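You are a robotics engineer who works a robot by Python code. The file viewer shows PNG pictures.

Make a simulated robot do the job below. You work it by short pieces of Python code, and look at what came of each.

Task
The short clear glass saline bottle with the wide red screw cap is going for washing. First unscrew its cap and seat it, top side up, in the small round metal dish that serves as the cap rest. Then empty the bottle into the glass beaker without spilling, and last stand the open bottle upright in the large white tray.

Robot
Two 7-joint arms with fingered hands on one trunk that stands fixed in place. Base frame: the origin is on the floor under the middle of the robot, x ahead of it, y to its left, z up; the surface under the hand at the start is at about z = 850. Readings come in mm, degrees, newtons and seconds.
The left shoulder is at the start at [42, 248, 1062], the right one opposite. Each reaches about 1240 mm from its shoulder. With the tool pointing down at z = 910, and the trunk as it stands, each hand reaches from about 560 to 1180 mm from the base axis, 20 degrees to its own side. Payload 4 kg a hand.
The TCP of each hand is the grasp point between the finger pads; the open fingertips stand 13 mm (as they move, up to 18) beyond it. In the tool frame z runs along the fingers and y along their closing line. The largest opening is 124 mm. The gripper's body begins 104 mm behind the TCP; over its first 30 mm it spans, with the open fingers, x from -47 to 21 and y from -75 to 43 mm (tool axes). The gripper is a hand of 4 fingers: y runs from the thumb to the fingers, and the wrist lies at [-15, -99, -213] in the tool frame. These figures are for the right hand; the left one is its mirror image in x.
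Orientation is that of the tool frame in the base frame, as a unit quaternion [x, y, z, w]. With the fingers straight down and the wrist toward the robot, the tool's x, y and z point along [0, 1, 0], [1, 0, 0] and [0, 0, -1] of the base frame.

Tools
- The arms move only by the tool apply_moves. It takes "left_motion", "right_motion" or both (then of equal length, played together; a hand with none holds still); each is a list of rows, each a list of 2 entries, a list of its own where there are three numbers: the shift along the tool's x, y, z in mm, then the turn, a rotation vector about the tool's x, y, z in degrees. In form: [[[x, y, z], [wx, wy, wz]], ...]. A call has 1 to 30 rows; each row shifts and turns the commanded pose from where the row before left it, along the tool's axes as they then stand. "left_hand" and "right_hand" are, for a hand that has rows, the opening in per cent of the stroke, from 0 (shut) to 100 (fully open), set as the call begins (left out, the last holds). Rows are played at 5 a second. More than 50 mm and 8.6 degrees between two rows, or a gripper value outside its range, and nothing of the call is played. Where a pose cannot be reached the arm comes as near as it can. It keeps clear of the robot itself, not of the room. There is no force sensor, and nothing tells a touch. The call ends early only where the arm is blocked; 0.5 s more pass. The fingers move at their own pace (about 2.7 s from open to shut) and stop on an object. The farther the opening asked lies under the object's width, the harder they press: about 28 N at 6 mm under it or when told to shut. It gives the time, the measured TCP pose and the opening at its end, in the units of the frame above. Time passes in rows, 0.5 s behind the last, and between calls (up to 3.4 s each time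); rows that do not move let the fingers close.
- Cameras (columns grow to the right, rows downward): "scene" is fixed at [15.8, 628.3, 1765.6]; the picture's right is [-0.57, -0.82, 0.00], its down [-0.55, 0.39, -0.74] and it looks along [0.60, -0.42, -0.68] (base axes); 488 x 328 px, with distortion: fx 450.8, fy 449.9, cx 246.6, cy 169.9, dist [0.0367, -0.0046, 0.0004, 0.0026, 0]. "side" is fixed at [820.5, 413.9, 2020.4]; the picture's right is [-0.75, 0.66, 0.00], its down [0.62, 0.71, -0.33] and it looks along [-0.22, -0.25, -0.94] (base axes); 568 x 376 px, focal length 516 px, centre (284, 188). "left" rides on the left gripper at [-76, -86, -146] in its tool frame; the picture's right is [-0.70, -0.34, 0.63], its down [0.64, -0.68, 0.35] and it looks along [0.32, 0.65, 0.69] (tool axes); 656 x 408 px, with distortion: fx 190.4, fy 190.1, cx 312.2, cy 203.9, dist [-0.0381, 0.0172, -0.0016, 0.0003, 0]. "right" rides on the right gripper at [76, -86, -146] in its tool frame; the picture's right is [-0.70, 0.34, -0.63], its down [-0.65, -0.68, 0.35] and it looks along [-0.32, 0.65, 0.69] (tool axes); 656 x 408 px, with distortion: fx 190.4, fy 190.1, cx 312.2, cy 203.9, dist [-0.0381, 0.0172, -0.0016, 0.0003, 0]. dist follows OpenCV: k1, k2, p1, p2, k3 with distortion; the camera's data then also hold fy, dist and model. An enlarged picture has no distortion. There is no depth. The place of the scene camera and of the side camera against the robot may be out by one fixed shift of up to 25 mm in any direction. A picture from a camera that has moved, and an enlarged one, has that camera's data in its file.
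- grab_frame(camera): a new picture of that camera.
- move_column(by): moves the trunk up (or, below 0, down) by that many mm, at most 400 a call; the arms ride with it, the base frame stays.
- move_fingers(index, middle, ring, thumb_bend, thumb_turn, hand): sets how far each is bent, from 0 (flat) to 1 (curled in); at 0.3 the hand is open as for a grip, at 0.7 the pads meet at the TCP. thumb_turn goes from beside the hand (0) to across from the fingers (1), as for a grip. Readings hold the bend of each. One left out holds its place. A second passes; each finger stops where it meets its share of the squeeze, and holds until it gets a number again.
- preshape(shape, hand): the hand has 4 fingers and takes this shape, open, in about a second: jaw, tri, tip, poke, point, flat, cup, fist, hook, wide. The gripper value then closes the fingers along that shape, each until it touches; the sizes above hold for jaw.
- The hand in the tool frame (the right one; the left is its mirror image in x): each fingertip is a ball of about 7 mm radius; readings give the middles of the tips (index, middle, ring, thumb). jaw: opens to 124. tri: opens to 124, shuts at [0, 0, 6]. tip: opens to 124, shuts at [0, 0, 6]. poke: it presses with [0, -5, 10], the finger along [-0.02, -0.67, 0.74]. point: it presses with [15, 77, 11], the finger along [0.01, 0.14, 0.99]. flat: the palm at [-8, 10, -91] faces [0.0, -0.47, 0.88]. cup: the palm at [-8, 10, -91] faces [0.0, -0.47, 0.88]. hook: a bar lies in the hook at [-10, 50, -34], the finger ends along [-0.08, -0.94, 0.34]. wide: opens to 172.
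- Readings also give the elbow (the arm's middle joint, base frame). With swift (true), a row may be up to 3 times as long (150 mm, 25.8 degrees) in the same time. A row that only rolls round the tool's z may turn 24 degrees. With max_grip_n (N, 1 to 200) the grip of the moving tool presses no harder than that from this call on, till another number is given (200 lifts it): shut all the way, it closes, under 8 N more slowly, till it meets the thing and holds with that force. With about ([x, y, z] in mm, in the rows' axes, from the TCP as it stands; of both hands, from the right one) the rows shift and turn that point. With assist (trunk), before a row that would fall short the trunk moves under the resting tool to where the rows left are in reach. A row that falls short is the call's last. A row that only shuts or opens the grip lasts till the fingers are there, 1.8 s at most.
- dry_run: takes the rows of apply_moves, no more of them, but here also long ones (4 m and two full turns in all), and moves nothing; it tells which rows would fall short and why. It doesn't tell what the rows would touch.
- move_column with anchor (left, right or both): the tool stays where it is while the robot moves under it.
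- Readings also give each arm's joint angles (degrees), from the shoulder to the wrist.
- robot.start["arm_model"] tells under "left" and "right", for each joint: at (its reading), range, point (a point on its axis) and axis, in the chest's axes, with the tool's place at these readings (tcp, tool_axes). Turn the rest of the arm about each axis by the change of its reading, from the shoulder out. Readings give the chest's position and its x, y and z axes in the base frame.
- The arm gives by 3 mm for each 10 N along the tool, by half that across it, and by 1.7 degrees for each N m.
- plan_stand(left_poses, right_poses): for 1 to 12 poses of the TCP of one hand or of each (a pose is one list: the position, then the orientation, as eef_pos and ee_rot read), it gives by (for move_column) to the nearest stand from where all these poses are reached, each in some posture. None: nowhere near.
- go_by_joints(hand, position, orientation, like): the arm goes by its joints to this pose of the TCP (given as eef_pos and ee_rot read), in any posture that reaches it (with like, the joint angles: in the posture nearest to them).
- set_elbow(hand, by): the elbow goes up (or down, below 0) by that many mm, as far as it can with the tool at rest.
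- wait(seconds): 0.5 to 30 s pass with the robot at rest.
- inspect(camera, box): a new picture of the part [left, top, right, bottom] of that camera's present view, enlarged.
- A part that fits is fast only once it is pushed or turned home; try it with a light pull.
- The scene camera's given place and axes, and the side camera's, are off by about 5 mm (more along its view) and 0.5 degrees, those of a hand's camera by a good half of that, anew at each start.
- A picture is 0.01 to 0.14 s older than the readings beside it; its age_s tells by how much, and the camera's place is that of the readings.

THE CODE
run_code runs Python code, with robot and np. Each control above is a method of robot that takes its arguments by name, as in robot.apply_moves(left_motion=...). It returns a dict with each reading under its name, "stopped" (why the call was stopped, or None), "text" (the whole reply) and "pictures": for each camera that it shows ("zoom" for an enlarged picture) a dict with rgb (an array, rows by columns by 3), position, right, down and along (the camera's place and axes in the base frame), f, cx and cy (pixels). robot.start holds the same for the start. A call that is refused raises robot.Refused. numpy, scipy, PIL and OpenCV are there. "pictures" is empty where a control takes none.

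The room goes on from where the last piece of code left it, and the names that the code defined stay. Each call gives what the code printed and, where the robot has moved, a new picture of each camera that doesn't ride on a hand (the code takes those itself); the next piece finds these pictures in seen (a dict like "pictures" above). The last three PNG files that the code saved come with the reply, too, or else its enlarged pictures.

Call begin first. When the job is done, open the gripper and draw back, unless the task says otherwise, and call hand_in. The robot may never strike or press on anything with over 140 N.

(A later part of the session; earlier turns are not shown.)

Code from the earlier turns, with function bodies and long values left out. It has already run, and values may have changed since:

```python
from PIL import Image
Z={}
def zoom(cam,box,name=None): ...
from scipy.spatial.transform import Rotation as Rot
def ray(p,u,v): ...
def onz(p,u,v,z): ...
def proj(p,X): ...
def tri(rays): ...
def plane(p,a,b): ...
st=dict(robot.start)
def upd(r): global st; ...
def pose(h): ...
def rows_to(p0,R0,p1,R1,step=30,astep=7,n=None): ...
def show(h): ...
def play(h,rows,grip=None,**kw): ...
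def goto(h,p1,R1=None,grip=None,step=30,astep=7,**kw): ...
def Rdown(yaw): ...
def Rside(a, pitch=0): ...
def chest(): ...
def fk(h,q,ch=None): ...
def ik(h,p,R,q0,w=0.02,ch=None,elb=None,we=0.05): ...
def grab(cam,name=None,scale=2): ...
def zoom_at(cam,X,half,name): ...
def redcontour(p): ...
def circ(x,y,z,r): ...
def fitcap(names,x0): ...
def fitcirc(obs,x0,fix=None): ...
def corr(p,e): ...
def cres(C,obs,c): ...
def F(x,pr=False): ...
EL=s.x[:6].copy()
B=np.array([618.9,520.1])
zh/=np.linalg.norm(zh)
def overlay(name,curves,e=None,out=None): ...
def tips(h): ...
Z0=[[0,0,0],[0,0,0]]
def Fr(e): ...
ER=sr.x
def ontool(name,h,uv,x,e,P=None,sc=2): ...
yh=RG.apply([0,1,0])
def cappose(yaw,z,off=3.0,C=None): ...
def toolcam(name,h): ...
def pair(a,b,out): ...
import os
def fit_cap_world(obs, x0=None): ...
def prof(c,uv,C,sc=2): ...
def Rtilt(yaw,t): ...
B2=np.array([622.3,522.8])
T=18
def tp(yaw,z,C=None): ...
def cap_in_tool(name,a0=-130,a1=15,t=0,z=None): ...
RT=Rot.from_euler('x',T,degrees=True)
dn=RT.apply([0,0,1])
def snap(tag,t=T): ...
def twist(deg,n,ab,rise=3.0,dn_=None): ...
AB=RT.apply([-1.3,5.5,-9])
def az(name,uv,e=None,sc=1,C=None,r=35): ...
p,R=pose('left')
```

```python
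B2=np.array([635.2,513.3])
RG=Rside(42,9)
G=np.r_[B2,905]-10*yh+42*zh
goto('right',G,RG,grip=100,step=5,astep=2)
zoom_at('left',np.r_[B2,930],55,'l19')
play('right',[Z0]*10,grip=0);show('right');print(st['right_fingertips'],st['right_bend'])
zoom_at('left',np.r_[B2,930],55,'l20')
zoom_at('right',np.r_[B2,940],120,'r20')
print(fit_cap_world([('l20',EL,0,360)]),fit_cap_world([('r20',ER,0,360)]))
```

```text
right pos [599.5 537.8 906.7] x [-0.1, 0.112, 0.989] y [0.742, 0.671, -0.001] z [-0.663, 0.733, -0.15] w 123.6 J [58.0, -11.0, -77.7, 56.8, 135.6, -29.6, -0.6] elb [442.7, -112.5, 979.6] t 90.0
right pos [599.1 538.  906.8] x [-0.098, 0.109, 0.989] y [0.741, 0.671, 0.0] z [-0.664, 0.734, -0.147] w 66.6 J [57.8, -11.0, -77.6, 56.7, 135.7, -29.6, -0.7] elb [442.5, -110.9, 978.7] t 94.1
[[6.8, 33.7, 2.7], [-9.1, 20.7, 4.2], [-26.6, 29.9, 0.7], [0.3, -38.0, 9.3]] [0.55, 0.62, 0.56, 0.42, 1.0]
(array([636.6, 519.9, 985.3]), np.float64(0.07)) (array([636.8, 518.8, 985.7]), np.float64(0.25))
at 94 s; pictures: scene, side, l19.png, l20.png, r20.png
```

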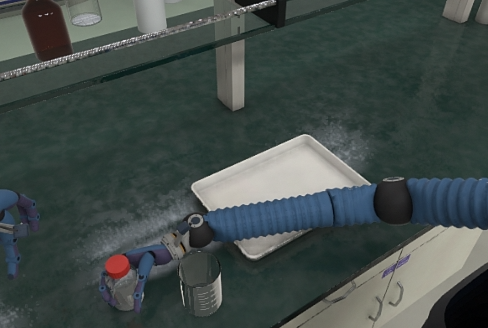

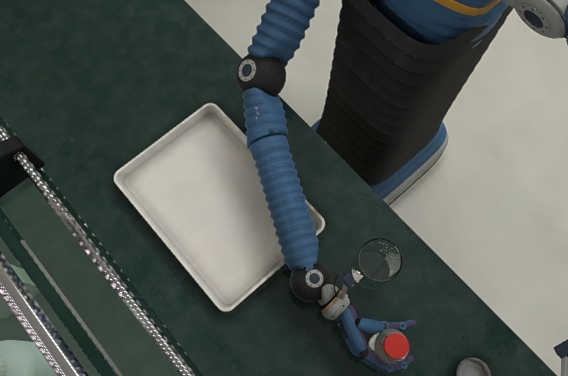

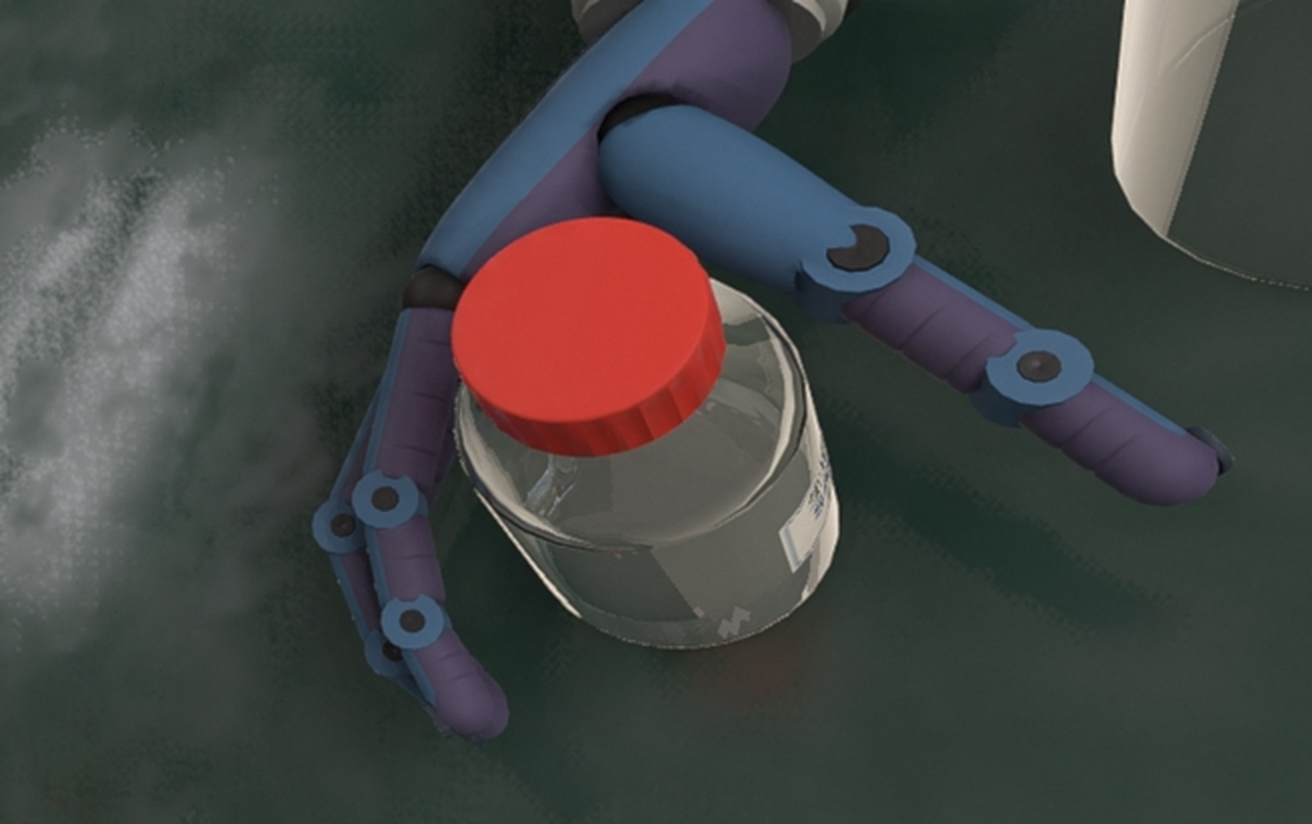

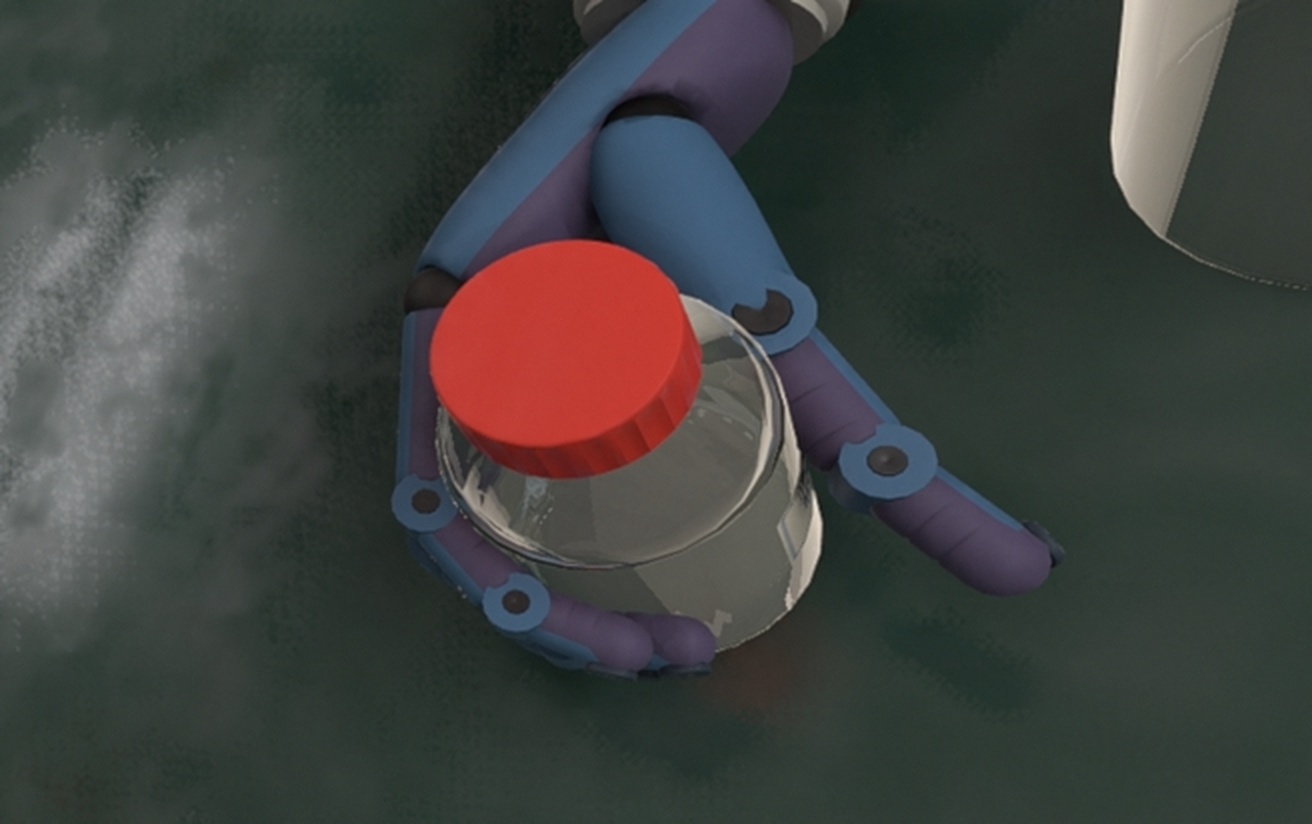

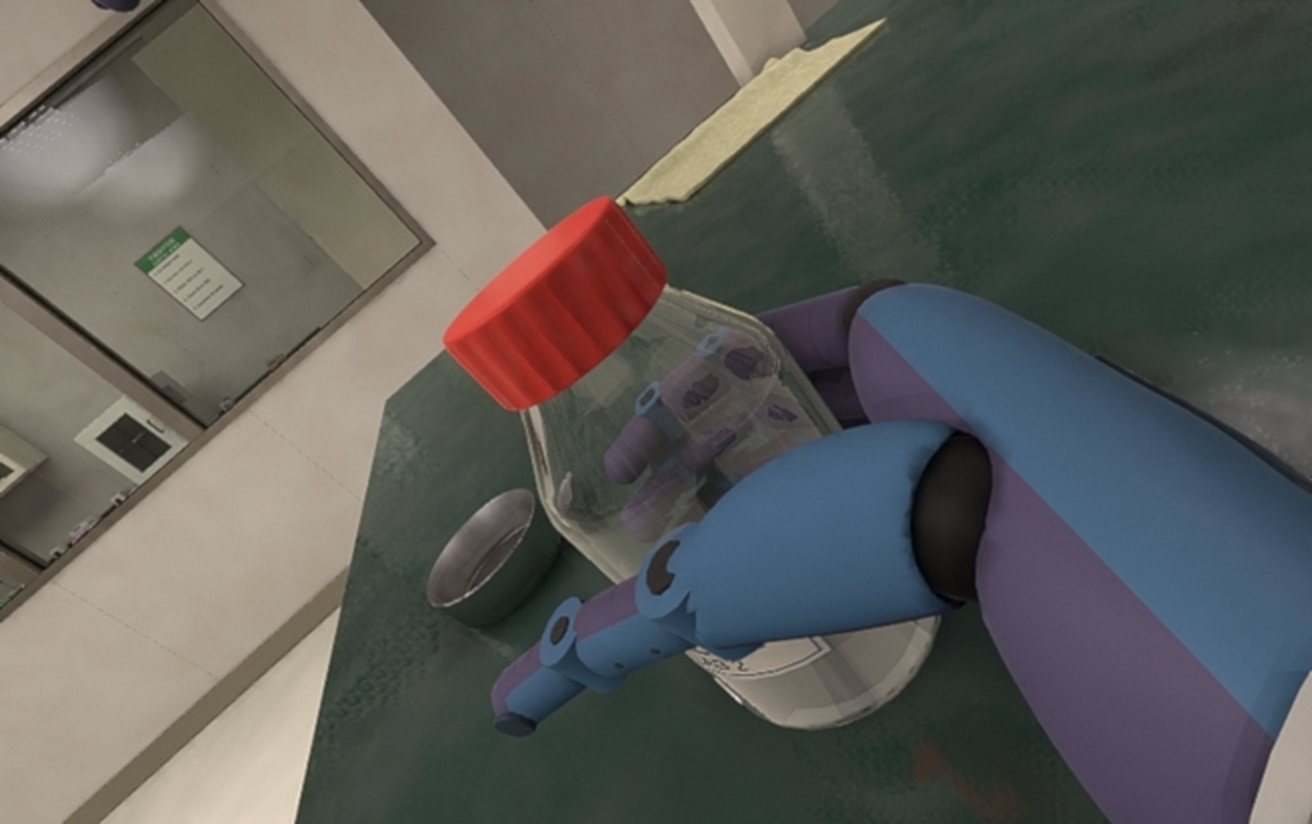

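```python
B2=np.array([636.7,519.4])
r=upd(robot.set_elbow(hand='left',by=-130));print(r['stopped']);show('left')
CT=RT.apply([-1,7,-15.4+6])
goto('left',*tp(-55,1060),grip=66)
goto('left',*tp(-55,1005),step=15)
goto('left',*tp(-55,979),step=6)
snap('21');print('want',[-1,7,-15.4])
pair('l21','r21','pl')
```

```text
None
left pos [ 645.5  661.8 1130.3] x [0.501, 0.865, -0.002] y [0.865, -0.501, 0.003] z [0.002, -0.003, -1.0] w 84.8 J [-60.3, 95.2, 70.6, 94.9, 106.6, -64.2, -22.3] elb [89.8, 762.3, 1273.2] t 96.7
left pos [ 636.3  525.6 1052.2] x [0.817, 0.577, 0.001] y [0.549, -0.778, 0.305] z [0.176, -0.249, -0.952] w 83.2 J [-49.6, 95.1, 46.0, 103.3, 135.8, -45.9, -58.0] elb [84.7, 763.1, 1274.8] t 99.5
left pos [634.6 525.2 994.4] x [0.822, 0.57, 0.001] y [0.542, -0.782, 0.307] z [0.176, -0.251, -0.952] w 83.2 J [-51.5, 96.0, 41.1, 103.0, 140.3, -41.4, -65.6] elb [94.2, 761.2, 1274.2] t 100.8
left pos [631.4 524.6 969.9] x [0.822, 0.57, -0.001] y [0.543, -0.782, 0.306] z [0.174, -0.252, -0.952] w 83.2 J [-53.7, 96.6, 40.2, 102.6, 142.6, -39.4, -69.1] elb [99.9, 763.1, 1274.1] t 102.7
(array([ -0.1,   2.6, -14.1]), np.float64(0.08))
want [-1, 7, -15.4]
at 103 s; pictures: scene, side, pl.png
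```

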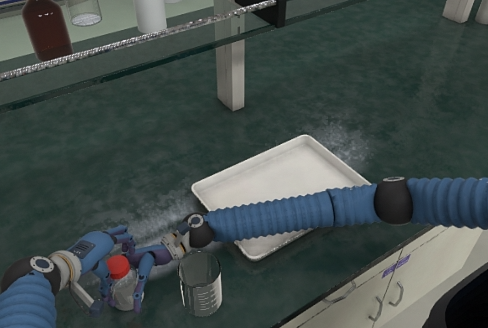

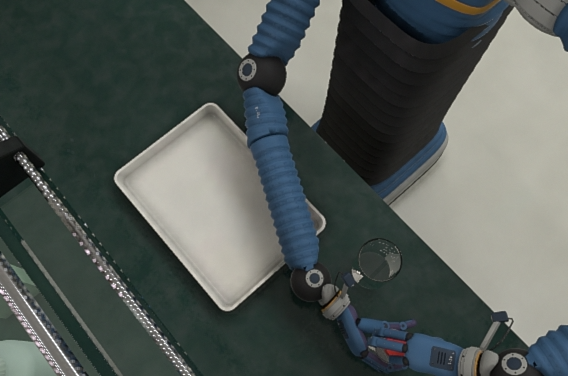

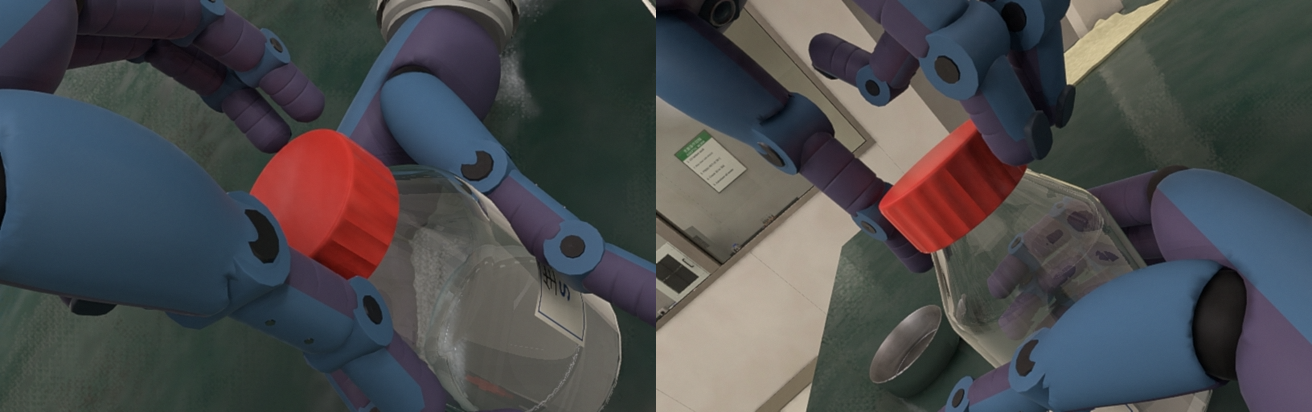

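```python
play('left',[[RT.apply([0.5,-2.2,0.6]).tolist(),[0,0,0]]]*2)
snap('22')
AB=RT.apply([-1,7,-9])
print(robot.dry_run(left_motion=[[[0,0,0],(-dn*5).tolist()]]*18)['text'])
play('left',[Z0]*9,grip=0);show('left');print(st['left_fingertips'],st['left_bend'])
snap('23')
twist(20,8,AB);show('left');show('right');print(st['left_fingertips'],st['left_bend'],st['right_fingertips'],st['right_bend'])
snap('24')
pair('l23','l24','pl');pair('r23','r24','pr')
```

```text
(array([ -2.1,   5.7, -15.1]), np.float64(0.09))
every row is in reach
left fingertips at the last pose, as now bent (base frame): [[675.0, 549.0, 979.0], [666.0, 563.0, 979.0], [592.0, 531.0, 1029.0], [594.0, 503.0, 950.0]]
left pos [631.3 528.6 969.7] x [0.82, 0.572, -0.002] y [0.544, -0.78, 0.31] z [0.176, -0.255, -0.951] w 51.4 J [-53.8, 96.2, 40.2, 102.4, 142.8, -39.5, -69.5] elb [94.2, 765.8, 1271.3] t 106.8
[[-9.2, 35.9, 4.9], [9.4, 35.9, 5.1], [23.8, -6.4, -79.2], [1.0, -25.5, 8.8]] [0.51, 0.52, 1.0, 0.55, 1.0]
(array([ -1.9,   6.8, -14.9]), np.float64(0.06))
left pos [629.8 527.6 970.5] x [0.589, 0.808, -0.001] y [0.767, -0.558, 0.316] z [0.255, -0.187, -0.949] w 46.7 J [-47.4, 90.8, 36.2, 110.8, 112.7, -26.7, -32.5] elb [53.1, 769.9, 1246.1] t 108.9
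right pos [599.2 539.6 906.3] x [-0.1, 0.105, 0.989] y [0.731, 0.682, 0.002] z [-0.675, 0.723, -0.145] w 66.1 J [57.6, -11.5, -77.1, 55.5, 136.1, -31.3, -1.7] elb [437.6, -111.3, 981.0] t 108.9
[[-9.7, 36.5, 5.6], [7.7, 37.0, 5.5], [23.8, -6.4, -79.2], [-2.8, -23.2, 8.3]] [0.51, 0.51, 1.0, 0.58, 0.99] [[7.2, 34.6, 4.5], [-9.2, 23.4, 5.4], [-26.5, 28.9, 1.9], [-0.9, -40.2, 8.4]] [0.52, 0.6, 0.56, 0.42, 1.0]
(array([ -0.5,   9.9, -12.4]), np.float64(0.08))
at 109 s; pictures: scene, side, pl.png, pr.png
```

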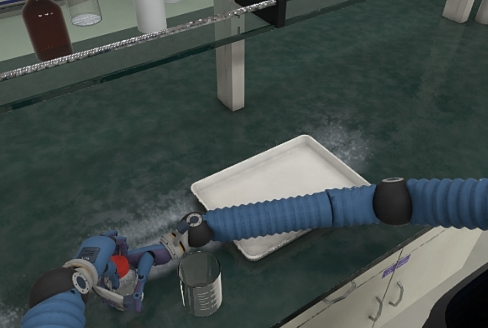

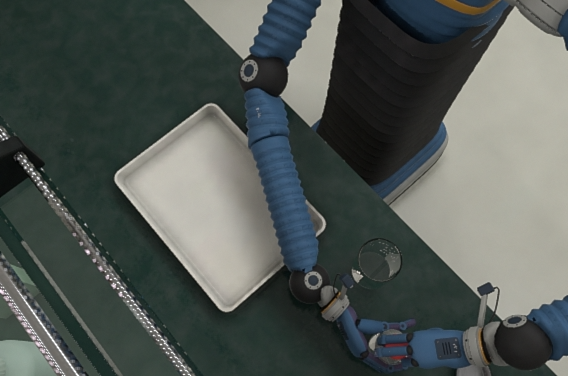

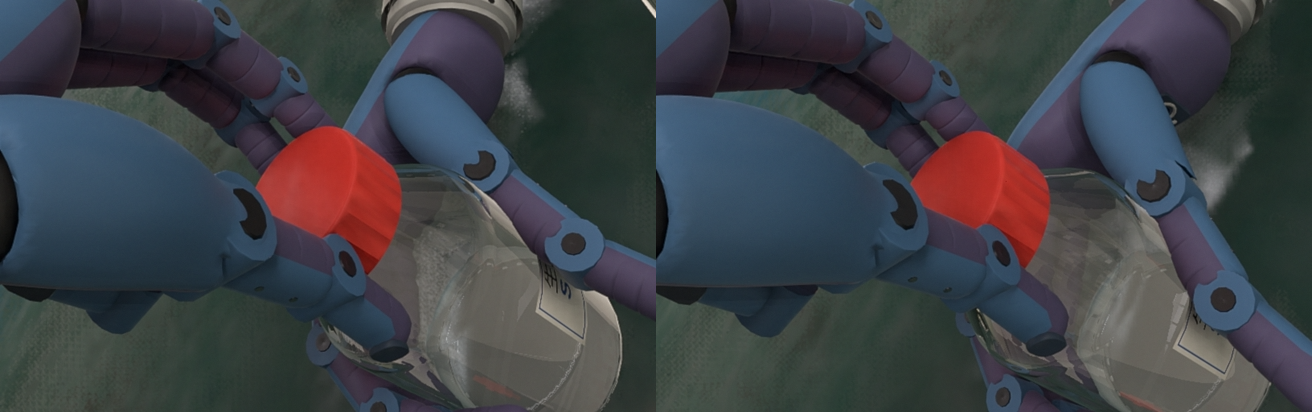

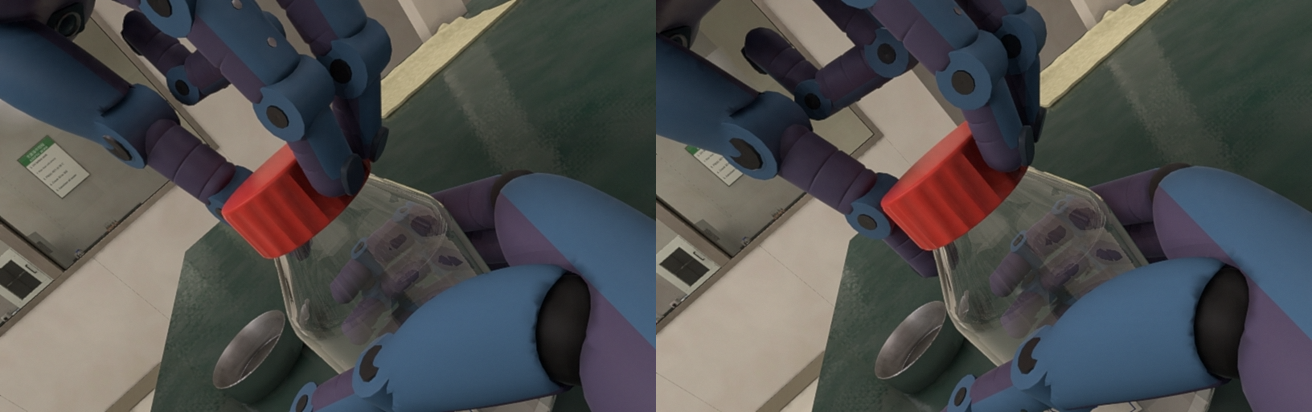

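```python
print(az('l23',(536,311)),az('l24',(1174-656,346)))
AB=RT.apply([-1,8.5,-9])
twist(20,8,AB,rise=0);show('left');show('right');print(st['left_fingertips'],st['left_bend'],st['right_fingertips'],st['right_bend'])
snap('25')
pair('l24','l25','pl');pair('r24','r25','pr')
```

```text
(np.float64(170.1), np.float64(909.6)) (np.float64(171.0), np.float64(911.2))
left pos [627.  524.5 970.4] x [0.262, 0.965, -0.003] y [0.916, -0.247, 0.316] z [0.304, -0.085, -0.949] w 45.1 J [-45.6, 88.5, 35.2, 118.9, 59.6, -28.1, 29.0] elb [38.7, 765.8, 1230.4] t 110.9
right pos [599.3 540.3 906.3] x [-0.098, 0.109, 0.989] y [0.738, 0.675, -0.001] z [-0.667, 0.73, -0.147] w 66.1 J [57.9, -11.4, -77.5, 56.1, 135.9, -30.2, -1.0] elb [438.8, -114.5, 979.4] t 110.9
[[-8.3, 35.5, 6.2], [9.2, 35.8, 5.4], [23.8, -6.4, -79.2], [1.6, -24.0, 7.3]] [0.51, 0.51, 1.0, 0.58, 1.0] [[6.6, 36.4, 3.1], [-10.3, 23.0, 6.4], [-26.5, 28.9, 1.9], [0.0, -39.9, 8.3]] [0.52, 0.6, 0.56, 0.42, 1.0]
(array([  1.3,  10.5, -11.6]), np.float64(0.07))
at 111 s; pictures: scene, side, pl.png, pr.png
```

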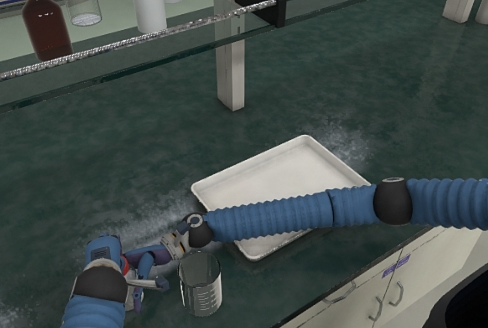

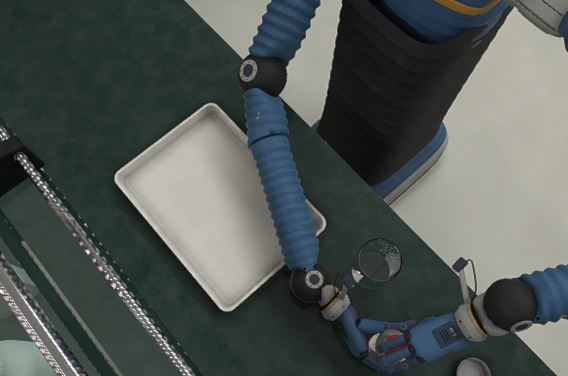

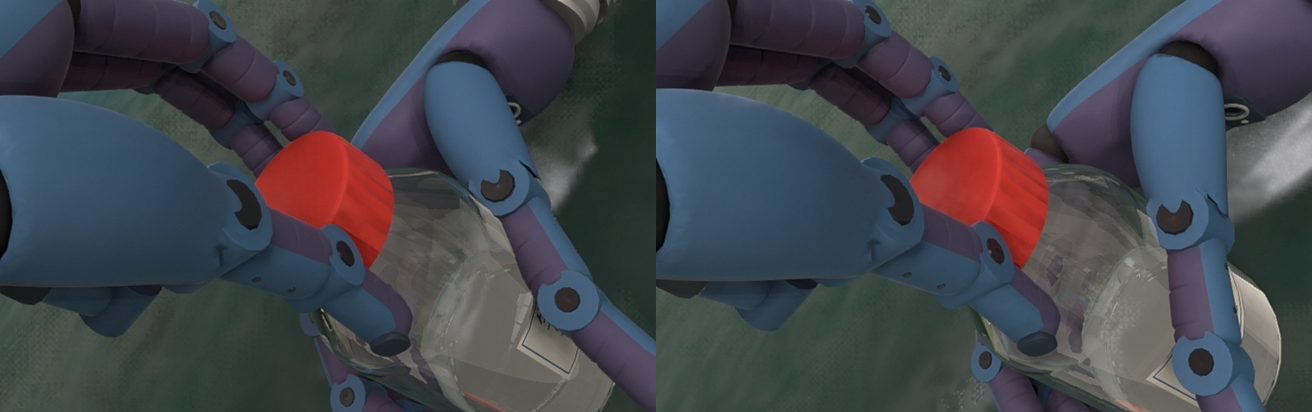

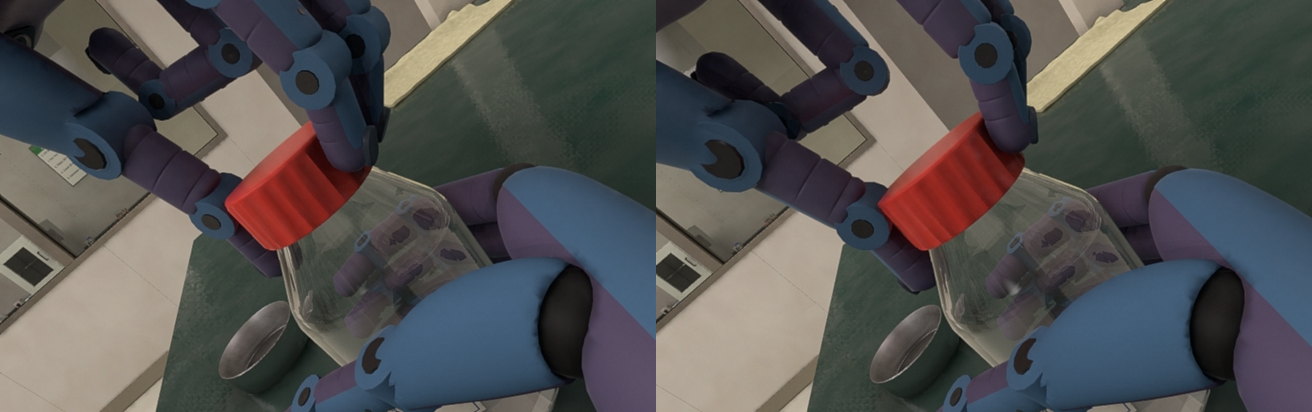

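```python
def ribs(name,h='right',zrel=10):
    e=ER if h=='right' else EL
    x,_=fit_cap_world([(name,e,60,200)],x0=np.r_[B2,985])
    return x
ims=[]
for i in range(4):
    if i: twist(5,2,AB,rise=3)
    r=robot.inspect(camera='right',box=[270,150,390,225]) if False else None
    z=zoom_at('right',np.r_[B2,975],42,'tmp');ims.append(z['rgb'])
os.remove('tmp.png')
show('left');show('right')
Image.fromarray(np.vstack([np.hstack(ims[:2]),np.hstack(ims[2:])])).save('ribs.png')
```

```text
left pos [626.3 522.3 971.3] x [0.007, 1.0, -0.007] y [0.951, -0.004, 0.31] z [0.31, -0.009, -0.951] w 48.7 J [-45.1, 90.8, 33.5, 123.1, 37.2, -39.0, 60.2] elb [55.5, 768.1, 1241.8] t 113.3
right pos [598.9 540.3 906.3] x [-0.102, 0.107, 0.989] y [0.737, 0.676, 0.003] z [-0.668, 0.729, -0.148] w 66.1 J [57.9, -11.4, -77.5, 56.2, 135.8, -30.2, -1.0] elb [438.8, -114.5, 979.4] t 113.3
at 113 s; pictures: scene, side, ribs.png
```

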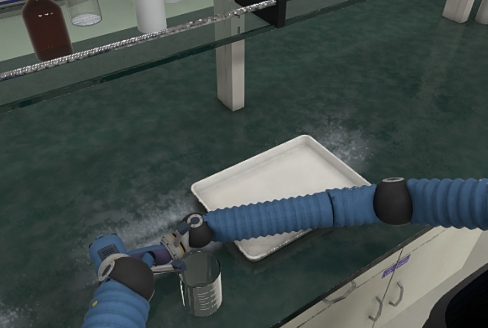

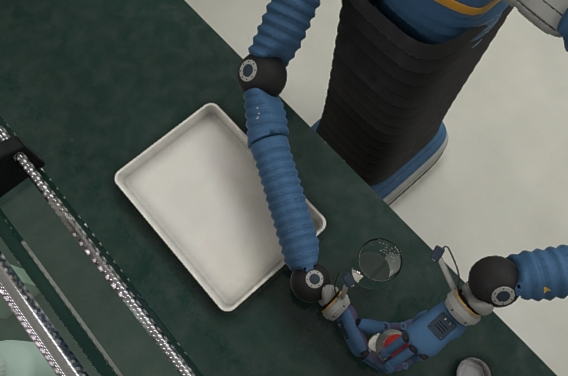

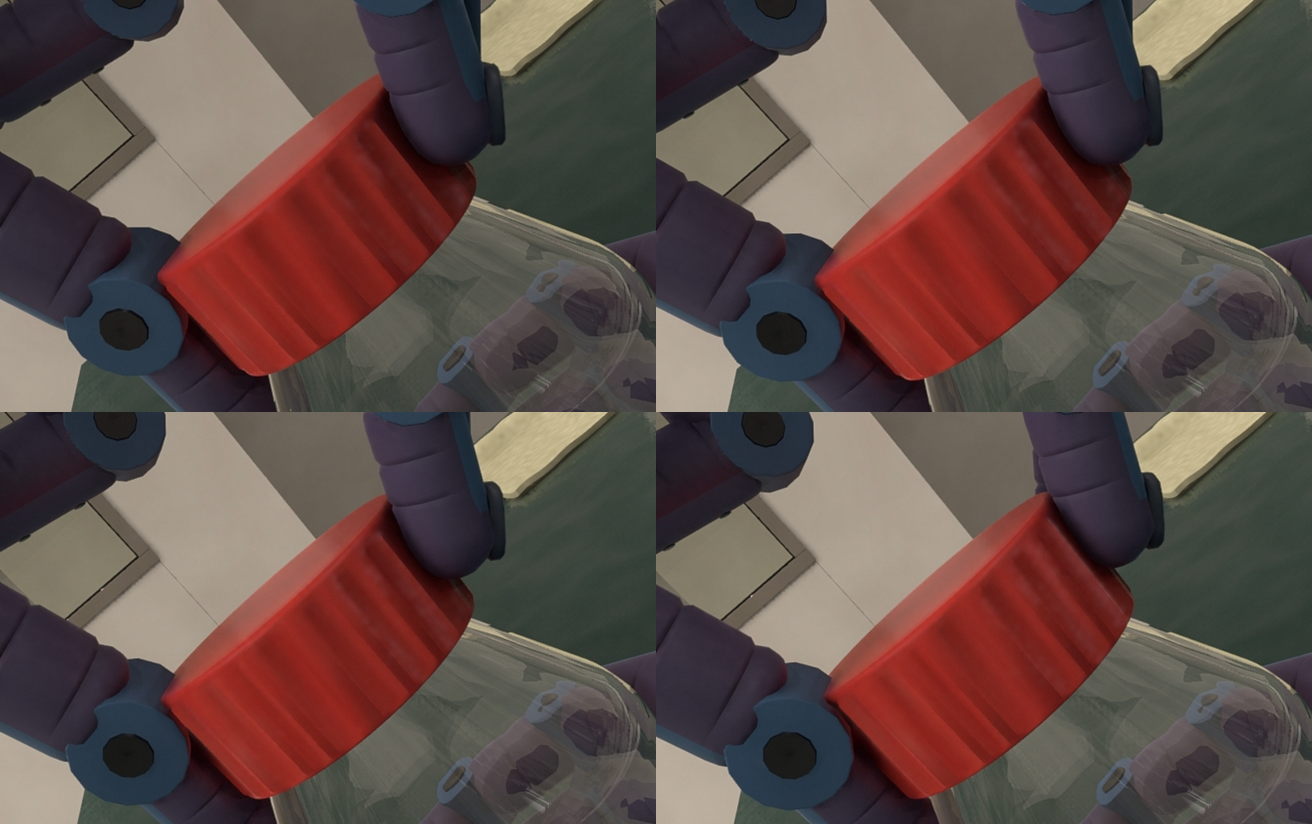

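```python
twist(28,6,AB,rise=3);show('left');print(st['left_fingertips'])
play('left',[Z0]*5,grip=66)
twist(-85,13,AB,rise=0);show('left');show('right')
snap('26')
def cap_in_right(name,a0,a1):
    c=toolcam(name,'right');p,R=np.array([599.1,538.5,906.6]),RG
    q=dict(c);q['position']=p+R.apply(c['position'])
    for k in('right','down','along'):q[k]=R.apply(c[k])
    Z['_t']=dict(q);return fit_cap_world([('_t',np.zeros(6),a0,a1)],x0=np.r_[B2,985])
print(cap_in_right('r21',60,215),cap_in_right('r26',60,215))
pair('l22','l26','pl');pair('r22','r26','pr')
```

```text
left pos [627.8 516.7 971.4] x [-0.462, 0.887, -0.004] y [0.844, 0.441, 0.305] z [0.273, 0.137, -0.952] w 47.6 J [-49.4, 102.1, 33.4, 126.8, 26.6, -66.0, 96.7] elb [128.4, 752.3, 1306.1] t 114.8
[[-7.4, 36.4, 6.1], [9.6, 36.2, 5.9], [23.8, -6.4, -79.2], [1.3, -23.0, 8.8]]
left pos [632.2 529.7 969.2] x [0.838, 0.546, -0.001] y [0.518, -0.795, 0.317] z [0.172, -0.266, -0.948] w 83.0 J [-49.0, 97.3, 35.0, 101.4, 146.4, -41.0, -73.2] elb [97.5, 759.6, 1275.7] t 120.0
right pos [599.4 538.7 907. ] x [-0.105, 0.108, 0.989] y [0.741, 0.671, 0.005] z [-0.663, 0.733, -0.15] w 66.2 J [58.0, -11.1, -77.6, 56.9, 135.6, -29.5, -0.6] elb [439.0, -112.5, 977.6] t 120.0
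(array([ -1.9,   4.7, -17.1]), np.float64(0.11))
(array([635.4, 520.9, 986.4]), np.float64(0.07)) (array([635.1, 523.4, 986.8]), np.float64(0.12))
at 120 s; pictures: scene, side, pl.png, pr.png
```

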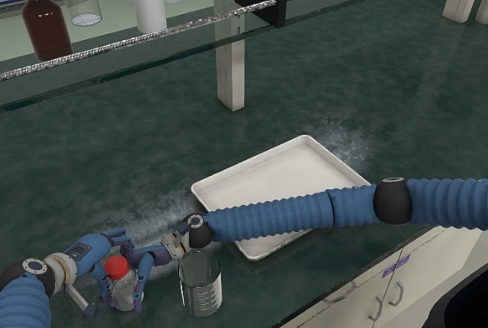

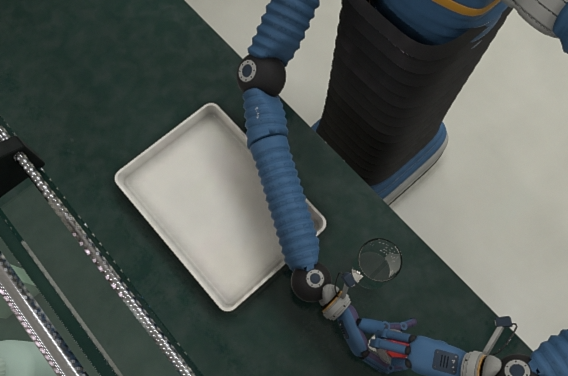

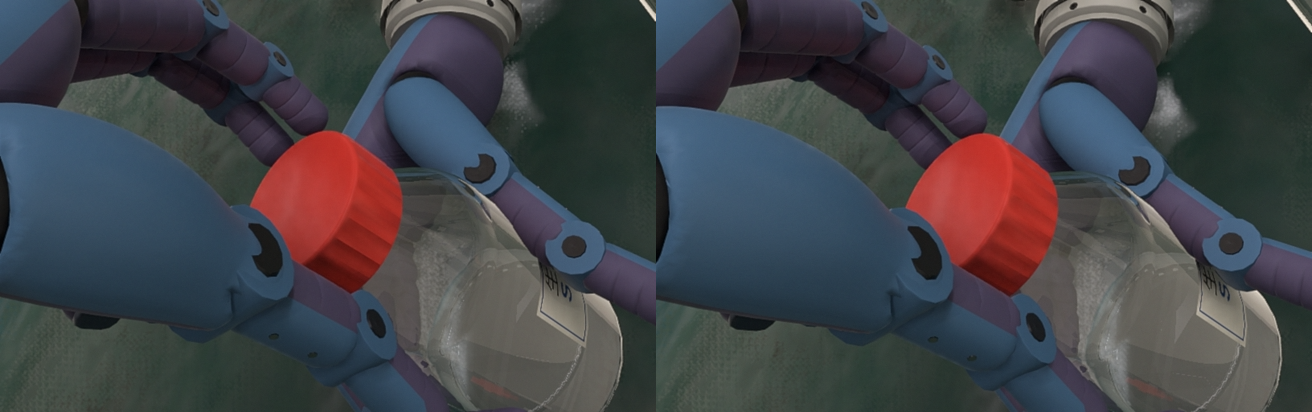

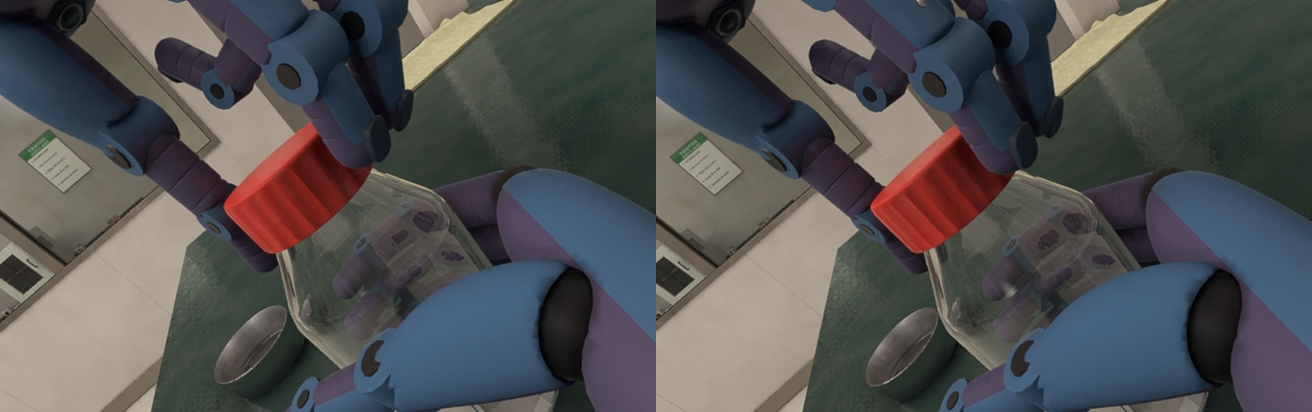

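```python
AB=RT.apply([-1,7,-9])
def stroke(tag,prev,back=True):
    x,_=cap_in_tool('l'+prev,t=T)
    d=np.clip(x-np.array([-1,6.7,-15.8]),-4,4)
    play('left',[[RT.apply(d).tolist(),[0,0,0]]])
    play('left',[Z0]*8,grip=0);print(st['left_gripper_width'],st['left_fingertips'])
    twist(85,17,AB,rise=3);show('left');show('right');print(st['left_fingertips'])
    snap(tag+'a');print('cap',cap_in_right('r'+tag+'a',70,200))
    if back:
        play('left',[Z0]*5,grip=66)
        twist(-85,13,AB,rise=0);show('left')
        snap(tag);print('cap',cap_in_right('r'+tag,60,215))
stroke('27','26')
pair('l27a','l27','pl');pair('r27a','r27','pr')
```

```text
49.0 [[-8.7, 37.8, 5.3], [9.9, 37.4, 4.9], [23.6, -5.4, -80.1], [1.1, -24.1, 7.6]]
left pos [625.6 521.9 971.3] x [-0.466, 0.885, -0.006] y [0.841, 0.445, 0.308] z [0.275, 0.139, -0.951] w 49.3 J [-44.6, 102.3, 28.9, 127.1, 26.8, -65.5, 97.0] elb [127.6, 753.5, 1309.6] t 128.8
right pos [599.3 541.  906.2] x [-0.101, 0.114, 0.988] y [0.734, 0.679, -0.003] z [-0.671, 0.726, -0.152] w 65.5 J [58.6, -11.3, -78.1, 56.7, 135.5, -29.9, 0.1] elb [442.7, -110.9, 981.8] t 128.8
[[-7.7, 38.5, 5.2], [8.1, 36.0, 6.4], [23.6, -5.4, -80.1], [-0.3, -24.5, 8.9]]
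(array([  0.3,  13.8, -10.8]), np.float64(0.15))
cap (array([642.4, 514.3, 989.7]), np.float64(0.23))
left pos [631.6 530.4 969.7] x [0.838, 0.546, -0.0] y [0.518, -0.796, 0.313] z [0.171, -0.263, -0.95] w 82.2 J [-46.4, 97.4, 32.3, 101.7, 146.6, -40.8, -73.2] elb [98.0, 762.2, 1280.0] t 134.6
(array([ -2.1,   4.5, -17.6]), np.float64(0.12))
cap (array([634.3, 524.8, 987.7]), np.float64(0.12))
at 135 s; pictures: scene, side, pl.png, pr.png
```

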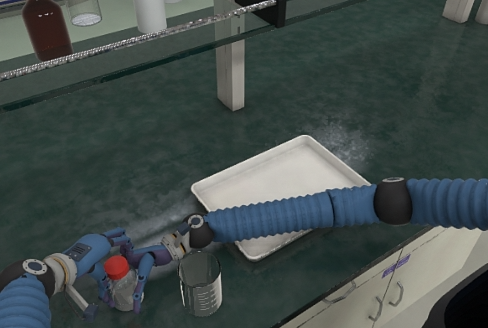

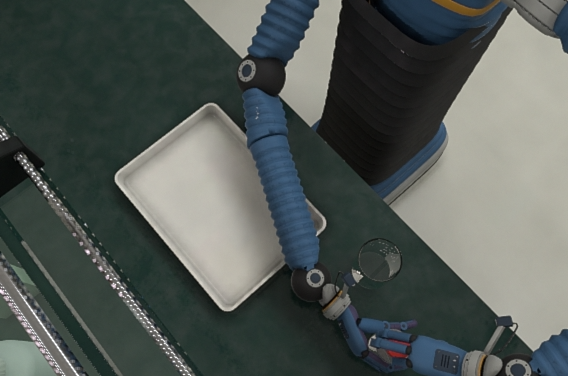

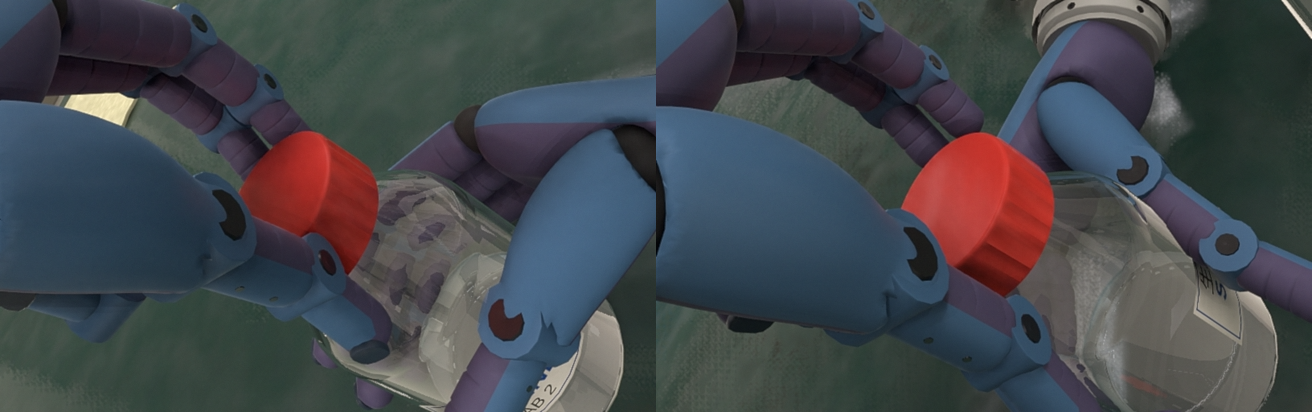

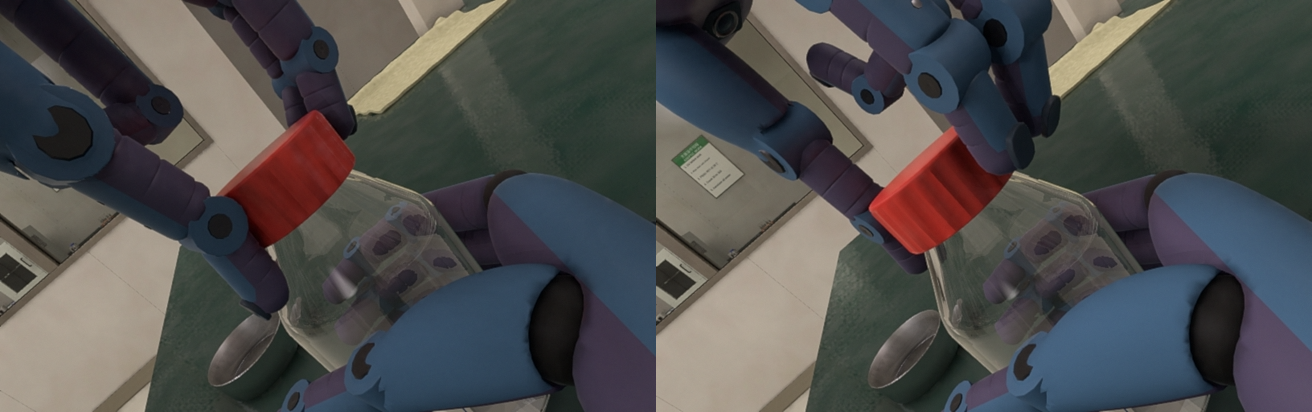

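```python
AB=RT.apply([-0.5,8.5,-9])
def stroke(tag,prev,back=True):
    x,_=cap_in_tool('l'+prev,t=T)
    d=np.clip(x-np.array([-1,7.0,-16.3]),-4,4)
    play('left',[[RT.apply(d).tolist(),[0,0,0]]])
    play('left',[Z0]*8,grip=0);print(st['left_gripper_width'],st['left_fingertips'])
    twist(85,17,AB,rise=4);show('left');show('right');print(st['left_fingertips'])
    snap(tag+'a')
    if back:
        play('left',[Z0]*5,grip=66)
        twist(-85,13,AB,rise=0);show('left')
        snap(tag);print('cap',cap_in_right('r'+tag,60,215))
stroke('28','27')
pair('l28a','l28','pl');pair('r28a','r28','pr')
```

```text
49.7 [[-8.8, 37.5, 5.1], [10.5, 39.7, 5.1], [24.1, -6.6, -80.2], [0.4, -20.9, 9.6]]
left pos [624.1 521.2 974.6] x [-0.468, 0.883, -0.006] y [0.84, 0.447, 0.308] z [0.275, 0.139, -0.951] w 47.0 J [-43.6, 102.9, 27.7, 127.3, 27.1, -65.7, 97.8] elb [129.3, 751.6, 1315.0] t 143.1
right pos [599.1 539.9 906.4] x [-0.101, 0.117, 0.988] y [0.738, 0.674, -0.004] z [-0.667, 0.729, -0.154] w 65.6 J [58.5, -11.2, -78.1, 56.9, 135.3, -29.6, 0.2] elb [438.4, -113.1, 981.8] t 143.1
[[-8.8, 37.5, 5.1], [8.2, 38.0, 6.2], [24.1, -6.6, -80.2], [-0.8, -19.5, 9.3]]
(array([ 1.5, 15.9, -9.5]), np.float64(0.12))
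left pos [627.1 533.1 973.2] x [0.839, 0.544, 0.003] y [0.517, -0.798, 0.31] z [0.171, -0.258, -0.951] w 81.8 J [-42.6, 97.4, 28.8, 102.0, 146.4, -41.2, -73.1] elb [92.5, 763.5, 1282.1] t 148.2
(array([ -0.5,   5.9, -16.4]), np.float64(0.11))
cap (array([633.8, 526.6, 988.7]), np.float64(0.12))
at 148 s; pictures: scene, side, pl.png, pr.png
```

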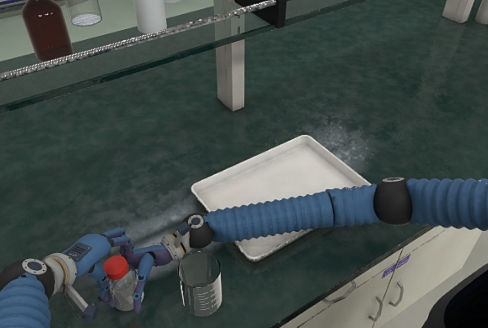

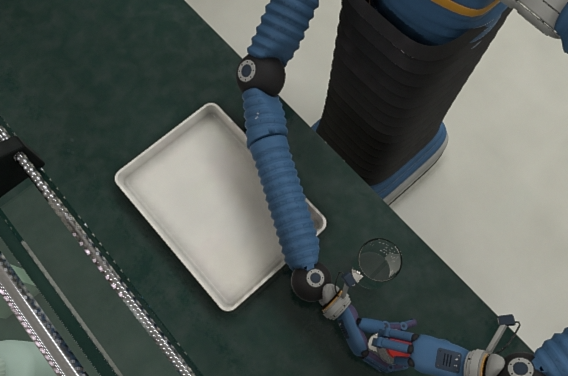

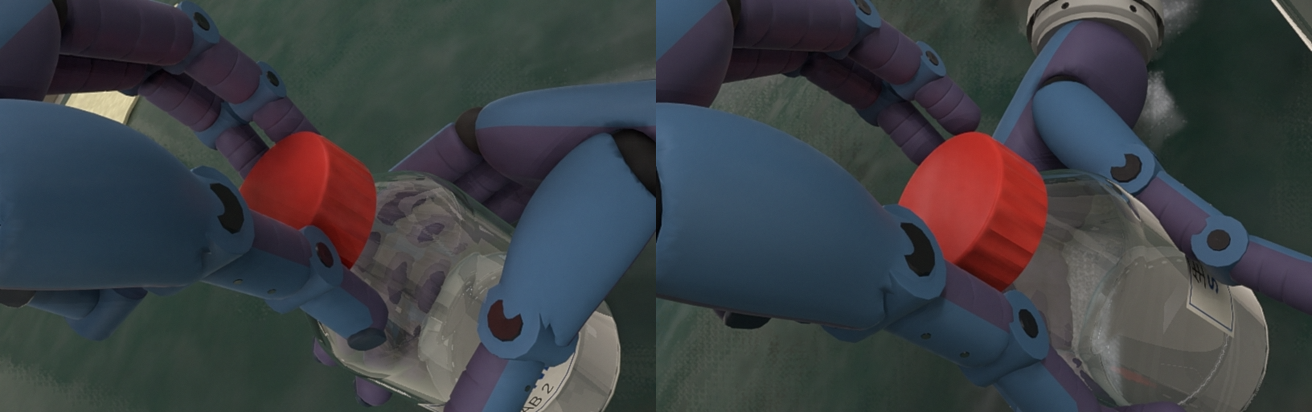

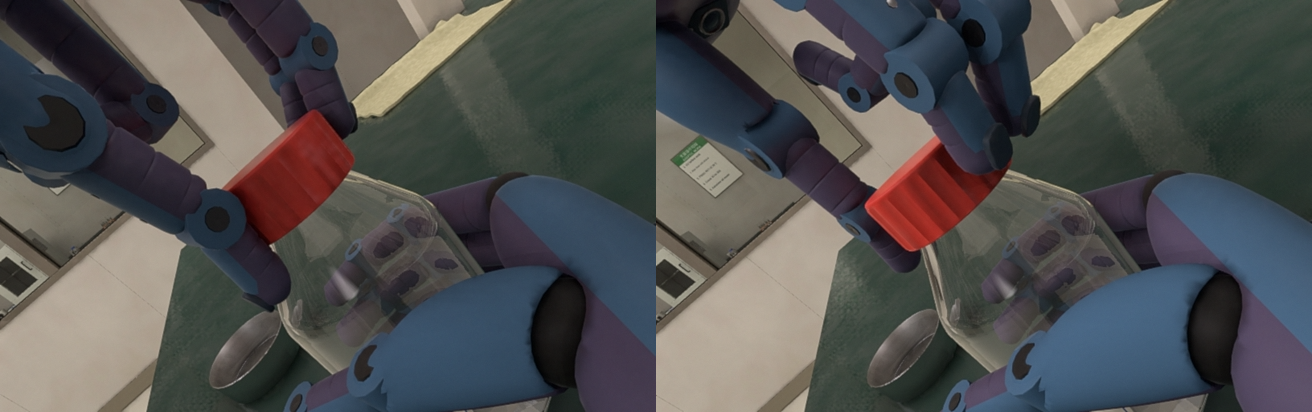

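```python
play('left',[Z0]*2,grip=80)
play('right',[Z0]*8,grip=85);show('right')
snap('29');print('cap',cap_in_right('r29',60,215))
play('right',[Z0]*10,grip=0);show('right');print(st['right_fingertips'],st['right_bend'])
snap('30');print('cap',cap_in_right('r30',60,215))
pair('l29','l30','pl');pair('r29','r30','pr')
```

```text
right pos [598.5 538.3 904.4] x [-0.102, 0.113, 0.988] y [0.742, 0.671, -0.0] z [-0.663, 0.733, -0.153] w 105.2 J [58.2, -10.9, -77.9, 57.3, 135.2, -29.1, 0.3] elb [442.1, -114.3, 977.9] t 153.0
(array([  1.5,  16.1, -11.3]), np.float64(0.07))
cap (array([637.4, 519.2, 989.2]), np.float64(0.11))
right pos [599.  538.1 904.8] x [-0.098, 0.109, 0.989] y [0.741, 0.671, 0.0] z [-0.664, 0.734, -0.147] w 67.2 J [58.1, -10.9, -77.7, 57.2, 135.3, -29.3, 0.0] elb [439.7, -116.6, 978.0] t 156.5
[[7.6, 33.0, 2.6], [-9.2, 22.4, 4.1], [-25.2, 32.2, -0.3], [0.1, -39.7, 7.9]] [0.54, 0.61, 0.55, 0.42, 1.0]
(array([  1.9,  15.1, -12.1]), np.float64(0.08))
cap (array([637.3, 520.8, 989.1]), np.float64(0.07))
at 157 s; pictures: scene, side, pl.png, pr.png
```

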